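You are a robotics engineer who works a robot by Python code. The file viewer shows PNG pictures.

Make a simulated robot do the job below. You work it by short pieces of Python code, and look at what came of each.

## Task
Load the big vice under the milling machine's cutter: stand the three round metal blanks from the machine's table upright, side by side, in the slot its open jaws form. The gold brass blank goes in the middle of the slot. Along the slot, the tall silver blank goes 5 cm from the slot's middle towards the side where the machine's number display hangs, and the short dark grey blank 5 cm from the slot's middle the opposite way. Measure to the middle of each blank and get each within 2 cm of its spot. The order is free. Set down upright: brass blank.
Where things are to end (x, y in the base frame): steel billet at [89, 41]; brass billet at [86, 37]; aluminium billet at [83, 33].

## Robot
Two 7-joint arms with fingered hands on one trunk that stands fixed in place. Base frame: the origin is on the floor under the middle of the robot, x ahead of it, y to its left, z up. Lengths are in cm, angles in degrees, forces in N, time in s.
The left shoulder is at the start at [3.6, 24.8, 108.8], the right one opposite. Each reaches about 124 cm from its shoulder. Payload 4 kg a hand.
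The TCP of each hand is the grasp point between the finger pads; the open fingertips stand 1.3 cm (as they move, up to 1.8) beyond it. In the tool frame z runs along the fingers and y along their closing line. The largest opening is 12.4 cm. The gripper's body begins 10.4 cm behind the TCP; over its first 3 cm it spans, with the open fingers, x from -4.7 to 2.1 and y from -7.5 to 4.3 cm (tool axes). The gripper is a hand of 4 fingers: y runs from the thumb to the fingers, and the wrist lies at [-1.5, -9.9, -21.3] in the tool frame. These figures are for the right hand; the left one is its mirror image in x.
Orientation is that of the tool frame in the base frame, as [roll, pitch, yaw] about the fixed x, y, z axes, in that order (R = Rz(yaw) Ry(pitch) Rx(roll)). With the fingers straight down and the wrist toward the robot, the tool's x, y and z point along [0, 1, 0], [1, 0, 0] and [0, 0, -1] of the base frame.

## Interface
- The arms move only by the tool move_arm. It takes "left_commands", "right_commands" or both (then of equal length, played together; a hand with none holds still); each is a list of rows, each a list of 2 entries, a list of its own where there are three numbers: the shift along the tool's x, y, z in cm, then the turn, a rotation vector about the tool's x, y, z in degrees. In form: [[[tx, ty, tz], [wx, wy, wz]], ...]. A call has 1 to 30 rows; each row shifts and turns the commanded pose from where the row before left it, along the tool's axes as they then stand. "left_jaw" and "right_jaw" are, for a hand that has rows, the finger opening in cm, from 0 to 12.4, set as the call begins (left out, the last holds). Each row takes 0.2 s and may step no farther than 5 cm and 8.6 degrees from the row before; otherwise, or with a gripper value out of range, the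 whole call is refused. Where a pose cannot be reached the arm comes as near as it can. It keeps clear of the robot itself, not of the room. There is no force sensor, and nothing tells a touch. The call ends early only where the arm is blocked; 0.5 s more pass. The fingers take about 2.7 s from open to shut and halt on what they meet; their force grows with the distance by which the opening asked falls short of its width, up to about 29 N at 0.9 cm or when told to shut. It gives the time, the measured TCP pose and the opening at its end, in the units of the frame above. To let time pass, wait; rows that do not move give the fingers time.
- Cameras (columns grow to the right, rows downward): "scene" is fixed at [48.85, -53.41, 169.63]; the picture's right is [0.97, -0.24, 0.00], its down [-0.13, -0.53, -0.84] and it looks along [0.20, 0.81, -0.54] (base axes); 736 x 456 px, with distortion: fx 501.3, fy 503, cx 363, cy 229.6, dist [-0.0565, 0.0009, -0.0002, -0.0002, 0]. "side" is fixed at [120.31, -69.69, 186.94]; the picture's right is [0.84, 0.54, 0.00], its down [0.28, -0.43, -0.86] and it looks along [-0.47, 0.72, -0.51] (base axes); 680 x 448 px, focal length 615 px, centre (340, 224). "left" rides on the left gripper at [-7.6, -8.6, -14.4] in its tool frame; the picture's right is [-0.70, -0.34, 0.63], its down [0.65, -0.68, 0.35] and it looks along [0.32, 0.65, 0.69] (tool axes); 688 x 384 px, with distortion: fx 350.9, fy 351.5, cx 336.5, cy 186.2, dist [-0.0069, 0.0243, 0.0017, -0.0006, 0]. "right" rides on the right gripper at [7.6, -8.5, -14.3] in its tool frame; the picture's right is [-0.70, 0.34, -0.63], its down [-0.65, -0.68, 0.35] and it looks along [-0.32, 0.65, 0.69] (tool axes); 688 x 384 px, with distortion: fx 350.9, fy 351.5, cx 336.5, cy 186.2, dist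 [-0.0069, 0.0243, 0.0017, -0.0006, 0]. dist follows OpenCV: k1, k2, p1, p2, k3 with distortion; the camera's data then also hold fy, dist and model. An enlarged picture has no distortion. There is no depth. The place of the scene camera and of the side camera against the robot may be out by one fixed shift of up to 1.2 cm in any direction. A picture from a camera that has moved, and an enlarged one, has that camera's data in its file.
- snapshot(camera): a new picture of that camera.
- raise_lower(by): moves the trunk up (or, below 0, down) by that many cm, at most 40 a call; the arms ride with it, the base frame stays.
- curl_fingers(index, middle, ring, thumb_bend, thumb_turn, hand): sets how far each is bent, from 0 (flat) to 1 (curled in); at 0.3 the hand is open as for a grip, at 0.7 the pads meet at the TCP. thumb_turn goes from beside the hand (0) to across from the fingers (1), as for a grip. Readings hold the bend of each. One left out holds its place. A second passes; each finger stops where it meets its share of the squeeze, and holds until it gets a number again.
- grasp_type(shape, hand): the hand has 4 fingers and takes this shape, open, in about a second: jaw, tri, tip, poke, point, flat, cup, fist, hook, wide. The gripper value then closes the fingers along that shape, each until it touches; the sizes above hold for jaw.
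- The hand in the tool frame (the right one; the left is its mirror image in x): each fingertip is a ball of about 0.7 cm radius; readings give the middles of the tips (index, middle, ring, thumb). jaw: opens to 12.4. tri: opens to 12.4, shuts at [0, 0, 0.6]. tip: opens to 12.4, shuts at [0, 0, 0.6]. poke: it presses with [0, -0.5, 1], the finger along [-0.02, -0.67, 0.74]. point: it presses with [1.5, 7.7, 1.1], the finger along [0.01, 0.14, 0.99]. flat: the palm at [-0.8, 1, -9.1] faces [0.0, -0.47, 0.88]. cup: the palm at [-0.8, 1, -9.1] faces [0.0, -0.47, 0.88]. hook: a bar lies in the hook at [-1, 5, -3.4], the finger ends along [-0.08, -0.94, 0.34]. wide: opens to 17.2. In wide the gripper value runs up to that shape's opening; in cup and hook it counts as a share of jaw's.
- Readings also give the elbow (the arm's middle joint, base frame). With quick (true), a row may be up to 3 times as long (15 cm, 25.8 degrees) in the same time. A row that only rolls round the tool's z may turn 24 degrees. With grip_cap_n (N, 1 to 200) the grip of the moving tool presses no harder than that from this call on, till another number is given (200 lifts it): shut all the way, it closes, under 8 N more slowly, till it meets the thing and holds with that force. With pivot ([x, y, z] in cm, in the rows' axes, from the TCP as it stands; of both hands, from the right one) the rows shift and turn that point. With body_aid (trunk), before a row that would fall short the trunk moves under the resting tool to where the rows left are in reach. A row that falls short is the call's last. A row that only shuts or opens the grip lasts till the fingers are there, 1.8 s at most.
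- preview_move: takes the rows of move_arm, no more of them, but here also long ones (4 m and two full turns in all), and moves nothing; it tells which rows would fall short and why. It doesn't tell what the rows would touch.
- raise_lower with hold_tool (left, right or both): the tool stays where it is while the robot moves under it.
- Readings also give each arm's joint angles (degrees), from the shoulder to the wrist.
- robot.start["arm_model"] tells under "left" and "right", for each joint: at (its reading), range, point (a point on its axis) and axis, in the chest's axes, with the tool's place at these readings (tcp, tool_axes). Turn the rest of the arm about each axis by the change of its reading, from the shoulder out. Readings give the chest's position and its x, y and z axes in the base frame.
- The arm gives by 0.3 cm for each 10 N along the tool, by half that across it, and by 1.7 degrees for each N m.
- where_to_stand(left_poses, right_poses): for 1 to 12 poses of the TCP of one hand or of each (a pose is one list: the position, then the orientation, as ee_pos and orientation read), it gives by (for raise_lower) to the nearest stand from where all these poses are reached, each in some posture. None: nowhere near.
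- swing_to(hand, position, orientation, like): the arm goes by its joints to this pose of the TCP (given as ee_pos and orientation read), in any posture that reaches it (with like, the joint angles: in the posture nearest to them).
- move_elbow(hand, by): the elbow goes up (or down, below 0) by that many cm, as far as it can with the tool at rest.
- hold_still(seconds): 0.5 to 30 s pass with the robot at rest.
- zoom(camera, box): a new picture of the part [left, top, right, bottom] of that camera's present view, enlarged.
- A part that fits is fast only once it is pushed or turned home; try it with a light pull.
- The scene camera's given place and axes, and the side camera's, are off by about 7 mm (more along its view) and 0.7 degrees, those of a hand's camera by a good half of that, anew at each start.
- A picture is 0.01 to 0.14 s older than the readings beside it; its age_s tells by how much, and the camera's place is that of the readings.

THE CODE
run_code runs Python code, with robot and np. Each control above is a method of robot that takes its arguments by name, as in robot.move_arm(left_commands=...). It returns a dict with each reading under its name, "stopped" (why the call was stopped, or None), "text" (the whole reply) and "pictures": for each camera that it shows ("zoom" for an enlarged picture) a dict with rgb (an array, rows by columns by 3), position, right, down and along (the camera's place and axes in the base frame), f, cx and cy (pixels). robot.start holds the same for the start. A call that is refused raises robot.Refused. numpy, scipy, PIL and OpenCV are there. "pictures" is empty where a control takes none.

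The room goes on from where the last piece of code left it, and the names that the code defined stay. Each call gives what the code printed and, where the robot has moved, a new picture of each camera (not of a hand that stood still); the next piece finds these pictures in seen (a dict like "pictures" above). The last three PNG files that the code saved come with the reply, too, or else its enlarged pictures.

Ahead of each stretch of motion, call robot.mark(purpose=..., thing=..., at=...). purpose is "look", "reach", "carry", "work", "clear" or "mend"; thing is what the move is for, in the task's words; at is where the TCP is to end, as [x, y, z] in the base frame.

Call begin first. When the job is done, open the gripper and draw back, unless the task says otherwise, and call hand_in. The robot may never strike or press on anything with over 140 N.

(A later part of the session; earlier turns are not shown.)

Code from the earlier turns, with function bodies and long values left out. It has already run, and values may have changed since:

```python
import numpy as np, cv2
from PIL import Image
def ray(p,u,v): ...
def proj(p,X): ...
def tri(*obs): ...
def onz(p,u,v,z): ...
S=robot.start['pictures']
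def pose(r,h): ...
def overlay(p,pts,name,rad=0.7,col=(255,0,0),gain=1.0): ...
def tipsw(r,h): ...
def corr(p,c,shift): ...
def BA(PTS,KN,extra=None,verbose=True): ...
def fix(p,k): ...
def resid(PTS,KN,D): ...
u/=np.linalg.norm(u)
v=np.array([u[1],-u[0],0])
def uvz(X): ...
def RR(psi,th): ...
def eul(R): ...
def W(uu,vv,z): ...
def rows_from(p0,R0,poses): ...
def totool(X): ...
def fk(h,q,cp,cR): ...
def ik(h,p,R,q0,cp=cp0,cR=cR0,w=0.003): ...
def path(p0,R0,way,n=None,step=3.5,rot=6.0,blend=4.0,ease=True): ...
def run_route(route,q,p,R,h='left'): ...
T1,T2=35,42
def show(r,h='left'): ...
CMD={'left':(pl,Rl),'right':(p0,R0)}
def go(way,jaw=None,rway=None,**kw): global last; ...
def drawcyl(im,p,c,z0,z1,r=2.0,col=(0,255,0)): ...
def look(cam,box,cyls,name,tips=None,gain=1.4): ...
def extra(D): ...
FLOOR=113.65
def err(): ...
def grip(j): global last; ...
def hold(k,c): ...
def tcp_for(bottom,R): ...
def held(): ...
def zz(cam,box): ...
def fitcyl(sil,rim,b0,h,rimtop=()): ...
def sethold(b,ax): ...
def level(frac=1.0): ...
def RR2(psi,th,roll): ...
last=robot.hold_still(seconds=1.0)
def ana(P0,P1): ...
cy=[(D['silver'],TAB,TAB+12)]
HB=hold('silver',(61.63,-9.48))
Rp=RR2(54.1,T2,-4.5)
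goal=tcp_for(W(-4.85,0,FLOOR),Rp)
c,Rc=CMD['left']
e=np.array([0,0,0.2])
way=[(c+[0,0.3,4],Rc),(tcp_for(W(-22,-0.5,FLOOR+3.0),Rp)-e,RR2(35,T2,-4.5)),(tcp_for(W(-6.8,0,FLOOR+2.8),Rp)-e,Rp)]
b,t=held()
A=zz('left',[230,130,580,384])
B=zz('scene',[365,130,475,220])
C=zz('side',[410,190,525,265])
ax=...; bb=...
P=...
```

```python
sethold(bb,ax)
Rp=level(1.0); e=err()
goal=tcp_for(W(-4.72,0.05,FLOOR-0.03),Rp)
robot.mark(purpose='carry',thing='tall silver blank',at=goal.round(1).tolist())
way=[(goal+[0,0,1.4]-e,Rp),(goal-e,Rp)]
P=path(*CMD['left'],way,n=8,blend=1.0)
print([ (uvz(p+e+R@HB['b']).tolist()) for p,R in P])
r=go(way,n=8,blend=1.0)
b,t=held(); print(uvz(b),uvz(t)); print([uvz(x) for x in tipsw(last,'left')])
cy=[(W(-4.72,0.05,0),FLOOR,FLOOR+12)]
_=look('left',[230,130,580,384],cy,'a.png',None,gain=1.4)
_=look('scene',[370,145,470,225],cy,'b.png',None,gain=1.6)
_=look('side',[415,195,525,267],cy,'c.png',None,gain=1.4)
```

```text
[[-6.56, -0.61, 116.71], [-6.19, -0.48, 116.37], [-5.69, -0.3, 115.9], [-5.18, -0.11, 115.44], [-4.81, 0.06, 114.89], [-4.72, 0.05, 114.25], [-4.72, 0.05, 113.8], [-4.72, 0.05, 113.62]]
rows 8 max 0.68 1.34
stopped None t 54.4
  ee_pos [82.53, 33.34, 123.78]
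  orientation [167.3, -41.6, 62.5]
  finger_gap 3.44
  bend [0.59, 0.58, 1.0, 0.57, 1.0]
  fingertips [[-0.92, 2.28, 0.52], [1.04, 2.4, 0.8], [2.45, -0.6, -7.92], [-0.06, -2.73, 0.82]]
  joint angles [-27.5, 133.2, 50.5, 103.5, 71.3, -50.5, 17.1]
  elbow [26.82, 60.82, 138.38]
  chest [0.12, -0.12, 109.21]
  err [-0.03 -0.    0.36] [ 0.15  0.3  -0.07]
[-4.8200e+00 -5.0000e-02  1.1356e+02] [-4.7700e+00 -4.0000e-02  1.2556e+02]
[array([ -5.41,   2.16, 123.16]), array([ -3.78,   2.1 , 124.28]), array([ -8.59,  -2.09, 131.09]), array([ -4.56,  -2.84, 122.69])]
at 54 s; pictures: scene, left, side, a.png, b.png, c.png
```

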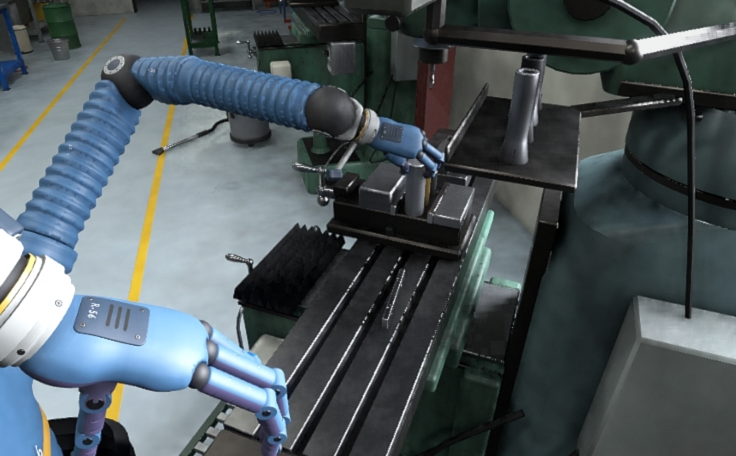

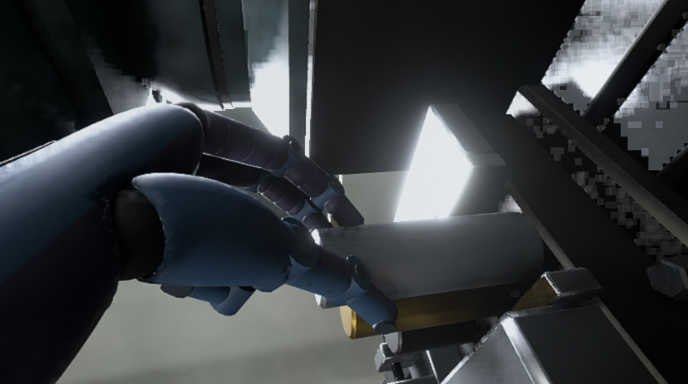

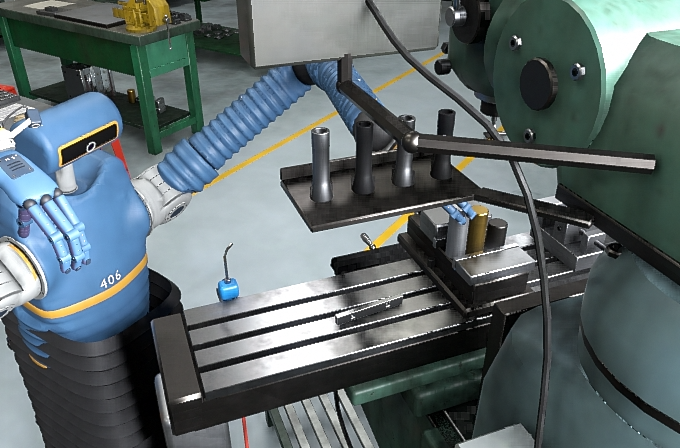

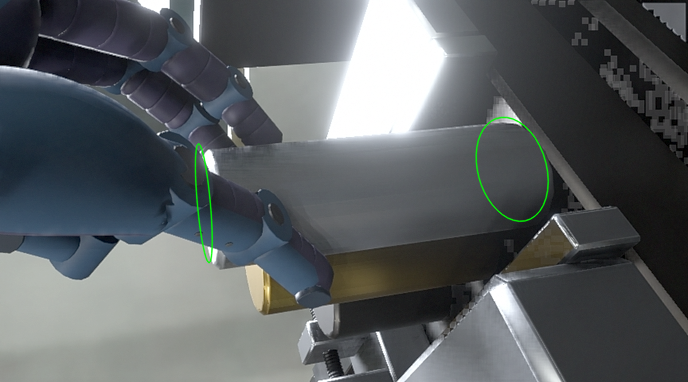

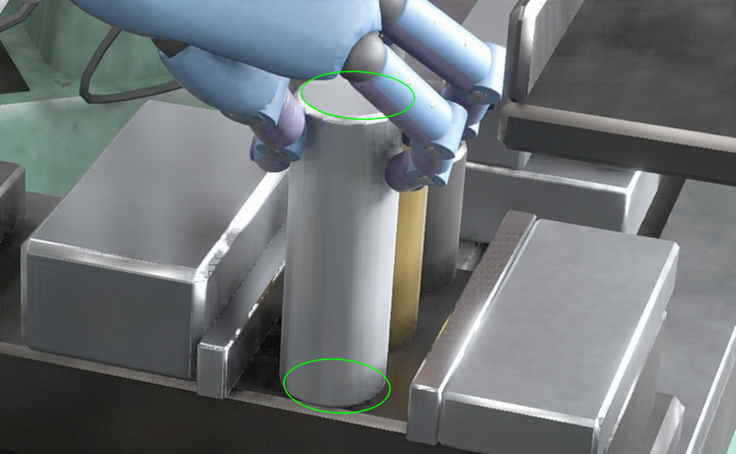

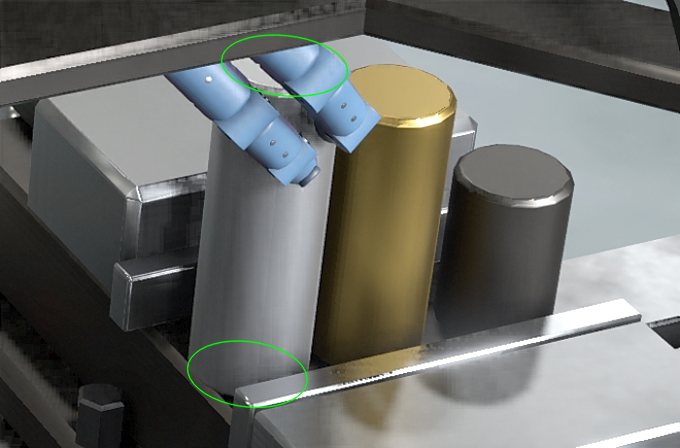

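```python
B=zz('scene',[395,200,440,228]);C=zz('side',[435,240,480,270]);A=zz('left',[480,190,600,310])
for P,n in ((A,'a'),(B,'b'),(C,'c')): overlay(P,[],n+'.png',gain=2.0)
```

```text
at 54 s; pictures: a.png, b.png, c.png
```

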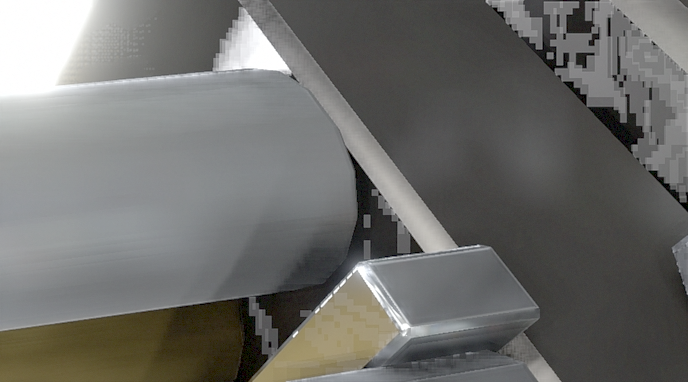

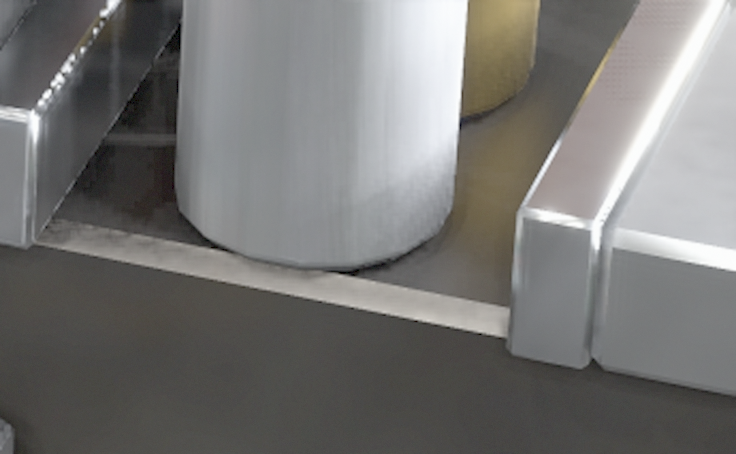

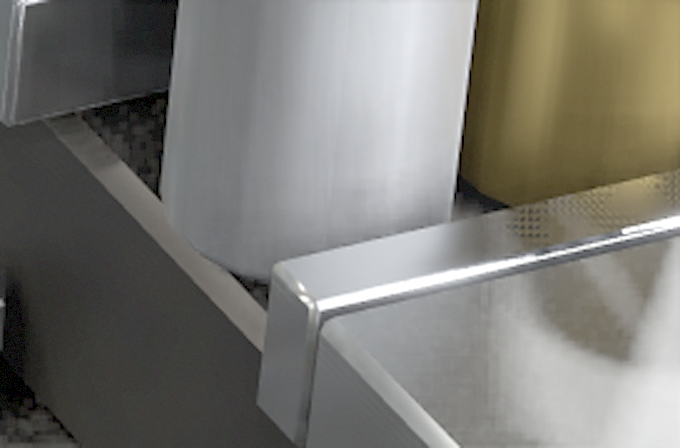

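```python
c,Rc=CMD['left']
back=c+[0,0,6]-18*u-5*v
robot.mark(purpose='clear',thing='tall silver blank',at=back.round(1).tolist())
r=grip(7.0); print([uvz(x) for x in tipsw(last,'left')])
assert r['left_finger_gap']>6.2
r=go([(c+[0,0,3]-6*u,Rc),(back,RR2(50,T2,-6))],jaw=12.4,n=11,blend=3)
A=zz('left',[380,180,620,384]);B=zz('scene',[370,145,470,225]);C=zz('side',[415,195,525,267])
for P,n in ((A,'a'),(B,'b'),(C,'c')): overlay(P,[],n+'.png',gain=1.4)
```

```text
stopped None t 56.1
  ee_pos [82.39, 33.31, 123.66]
  orientation [167.3, -41.7, 62.5]
  finger_gap 7.06
  bend [0.47, 0.47, 0.95, 0.47, 1.0]
  fingertips [[-0.91, 4.14, 0.44], [1.03, 4.22, 0.39], [2.43, -1.06, -6.73], [-0.01, -4.19, 0.37]]
  joint angles [-27.5, 133.3, 50.5, 103.5, 71.3, -50.5, 17.2]
  elbow [26.72, 60.87, 138.84]
  chest [0.09, -0.13, 109.21]
  err [-0.17 -0.03  0.24]
[array([ -5.57,   3.89, 123.41]), array([ -4.17,   3.75, 124.75]), array([ -7.92,  -2.49, 130.  ]), array([ -4.93,  -4.44, 122.7 ])]
rows 11 max 2.29 0.96
stopped None t 58.8
  ee_pos [68.03, 21.68, 129.66]
  orientation [171.9, -41.7, 55.5]
  finger_gap 12.39
  bend [0.3, 0.3, 0.95, 0.3, 0.98]
  fingertips [[-0.89, 6.88, 0.51], [0.79, 6.9, 0.49], [2.43, -1.06, -6.73], [0.09, -6.94, 0.13]]
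  joint angles [-17.4, 136.8, 56.1, 115.4, 82.1, -60.8, 20.7]
  elbow [21.97, 57.98, 144.26]
  chest [0.01, -0.13, 109.21]
  err [ 0.07 -0.01  0.24] [-0.04 -0.02  0.09]
at 59 s; pictures: scene, left, side, a.png, b.png, c.png
```

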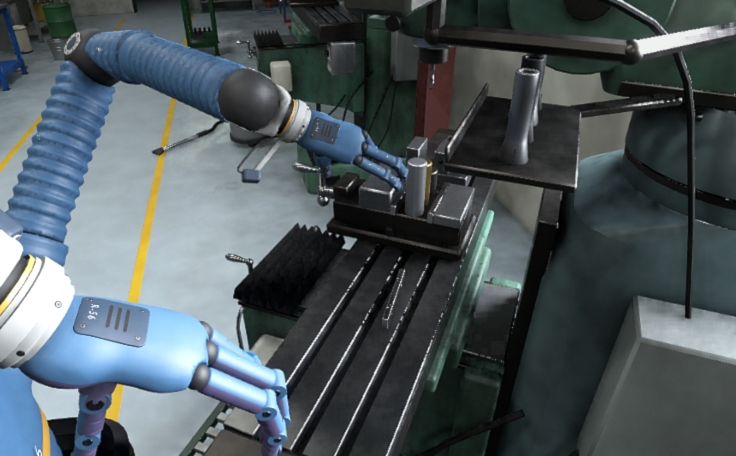

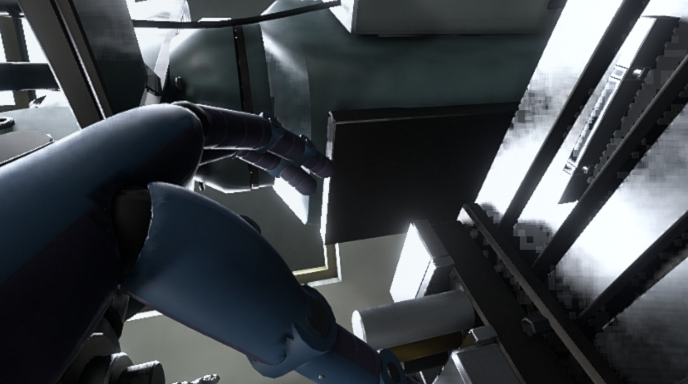

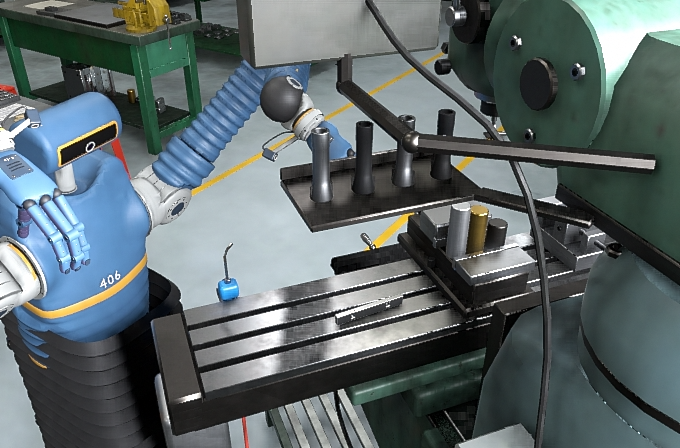

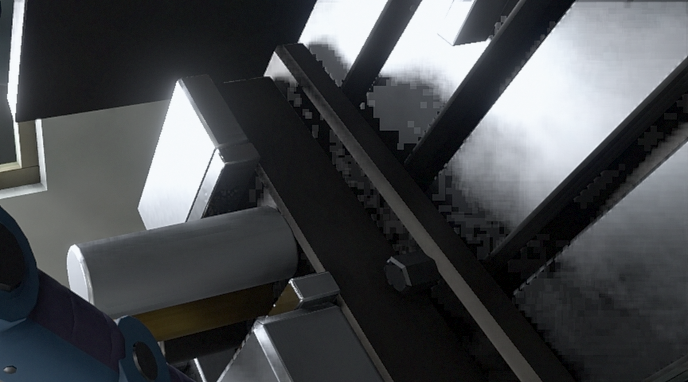

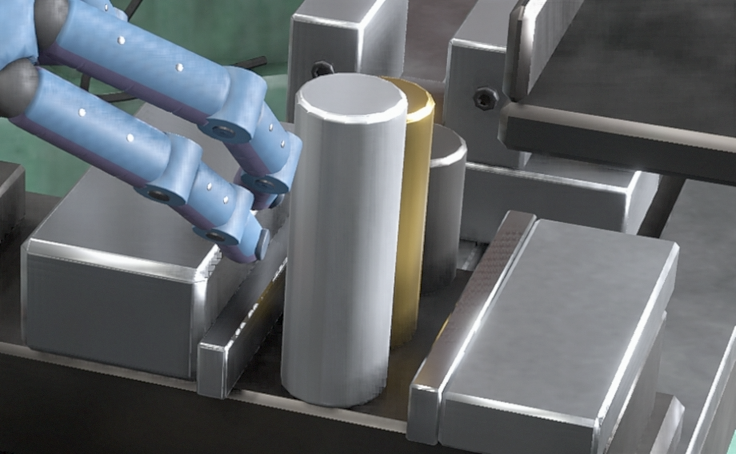

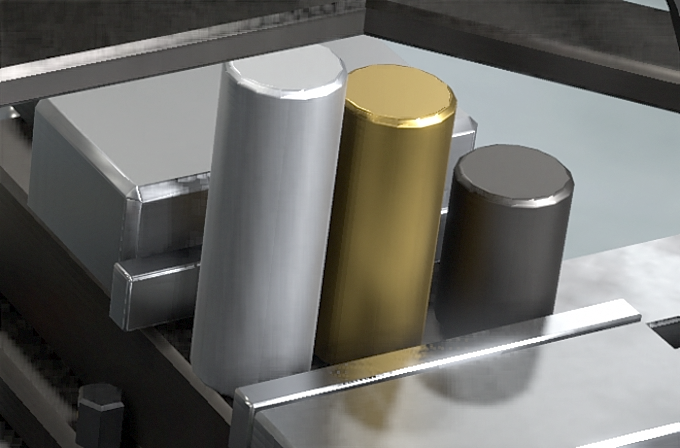

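```python
X,e_=tri((B,351,97),(C,285,69)); print('silver',X,uvz(X),e_)
for n,px,h in (('brass',(401,94),10),('dark',(514,173),6)):
    X=onz(C,*px,FLOOR+h); print(n,X,uvz(X))
print('nearest fingertip to silver',min(np.linalg.norm(t[:2]-W(-4.8,0,0)[:2]) for t in tipsw(last,'left'))-2.7)
for cam in ('scene','side'):
    a=cv2.cvtColor(S[cam]['rgb'],cv2.COLOR_RGB2GRAY); b_=cv2.cvtColor(seen[cam]['rgb'],cv2.COLOR_RGB2GRAY)
    Image.fromarray(np.dstack([a,b_,b_])).save(cam+'_diff.png')
```

```text
silver [ 82.91  33.83 125.35] [ -4.46  -0.24 125.35] [0.04, 0.04]
brass [ 85.74  37.17 123.65] [-9.0000e-02  1.0000e-01  1.2365e+02]
dark [ 88.73  41.04 119.65] [  4.79   0.25 119.65]
nearest fingertip to silver 15.174557505616402
at 59 s; pictures: scene_diff.png, side_diff.png
```

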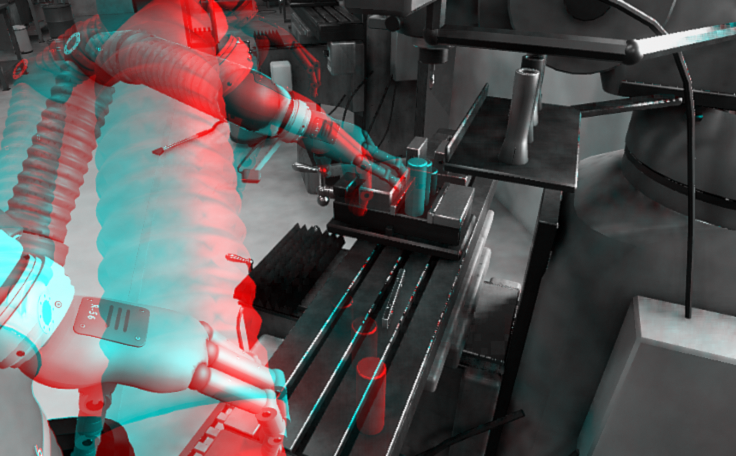

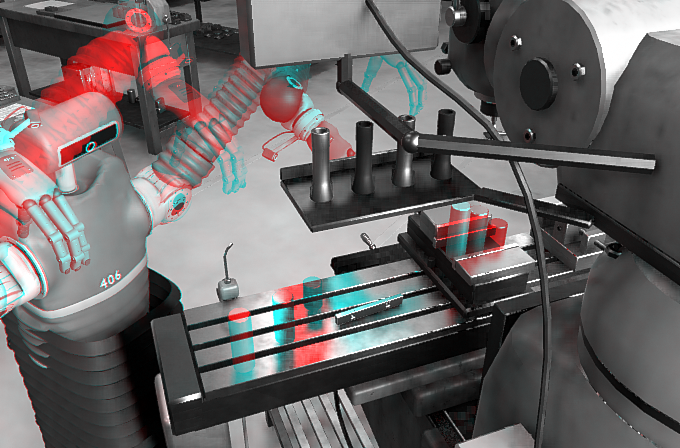

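Request:
hand_in()

```text
Handed in.
```

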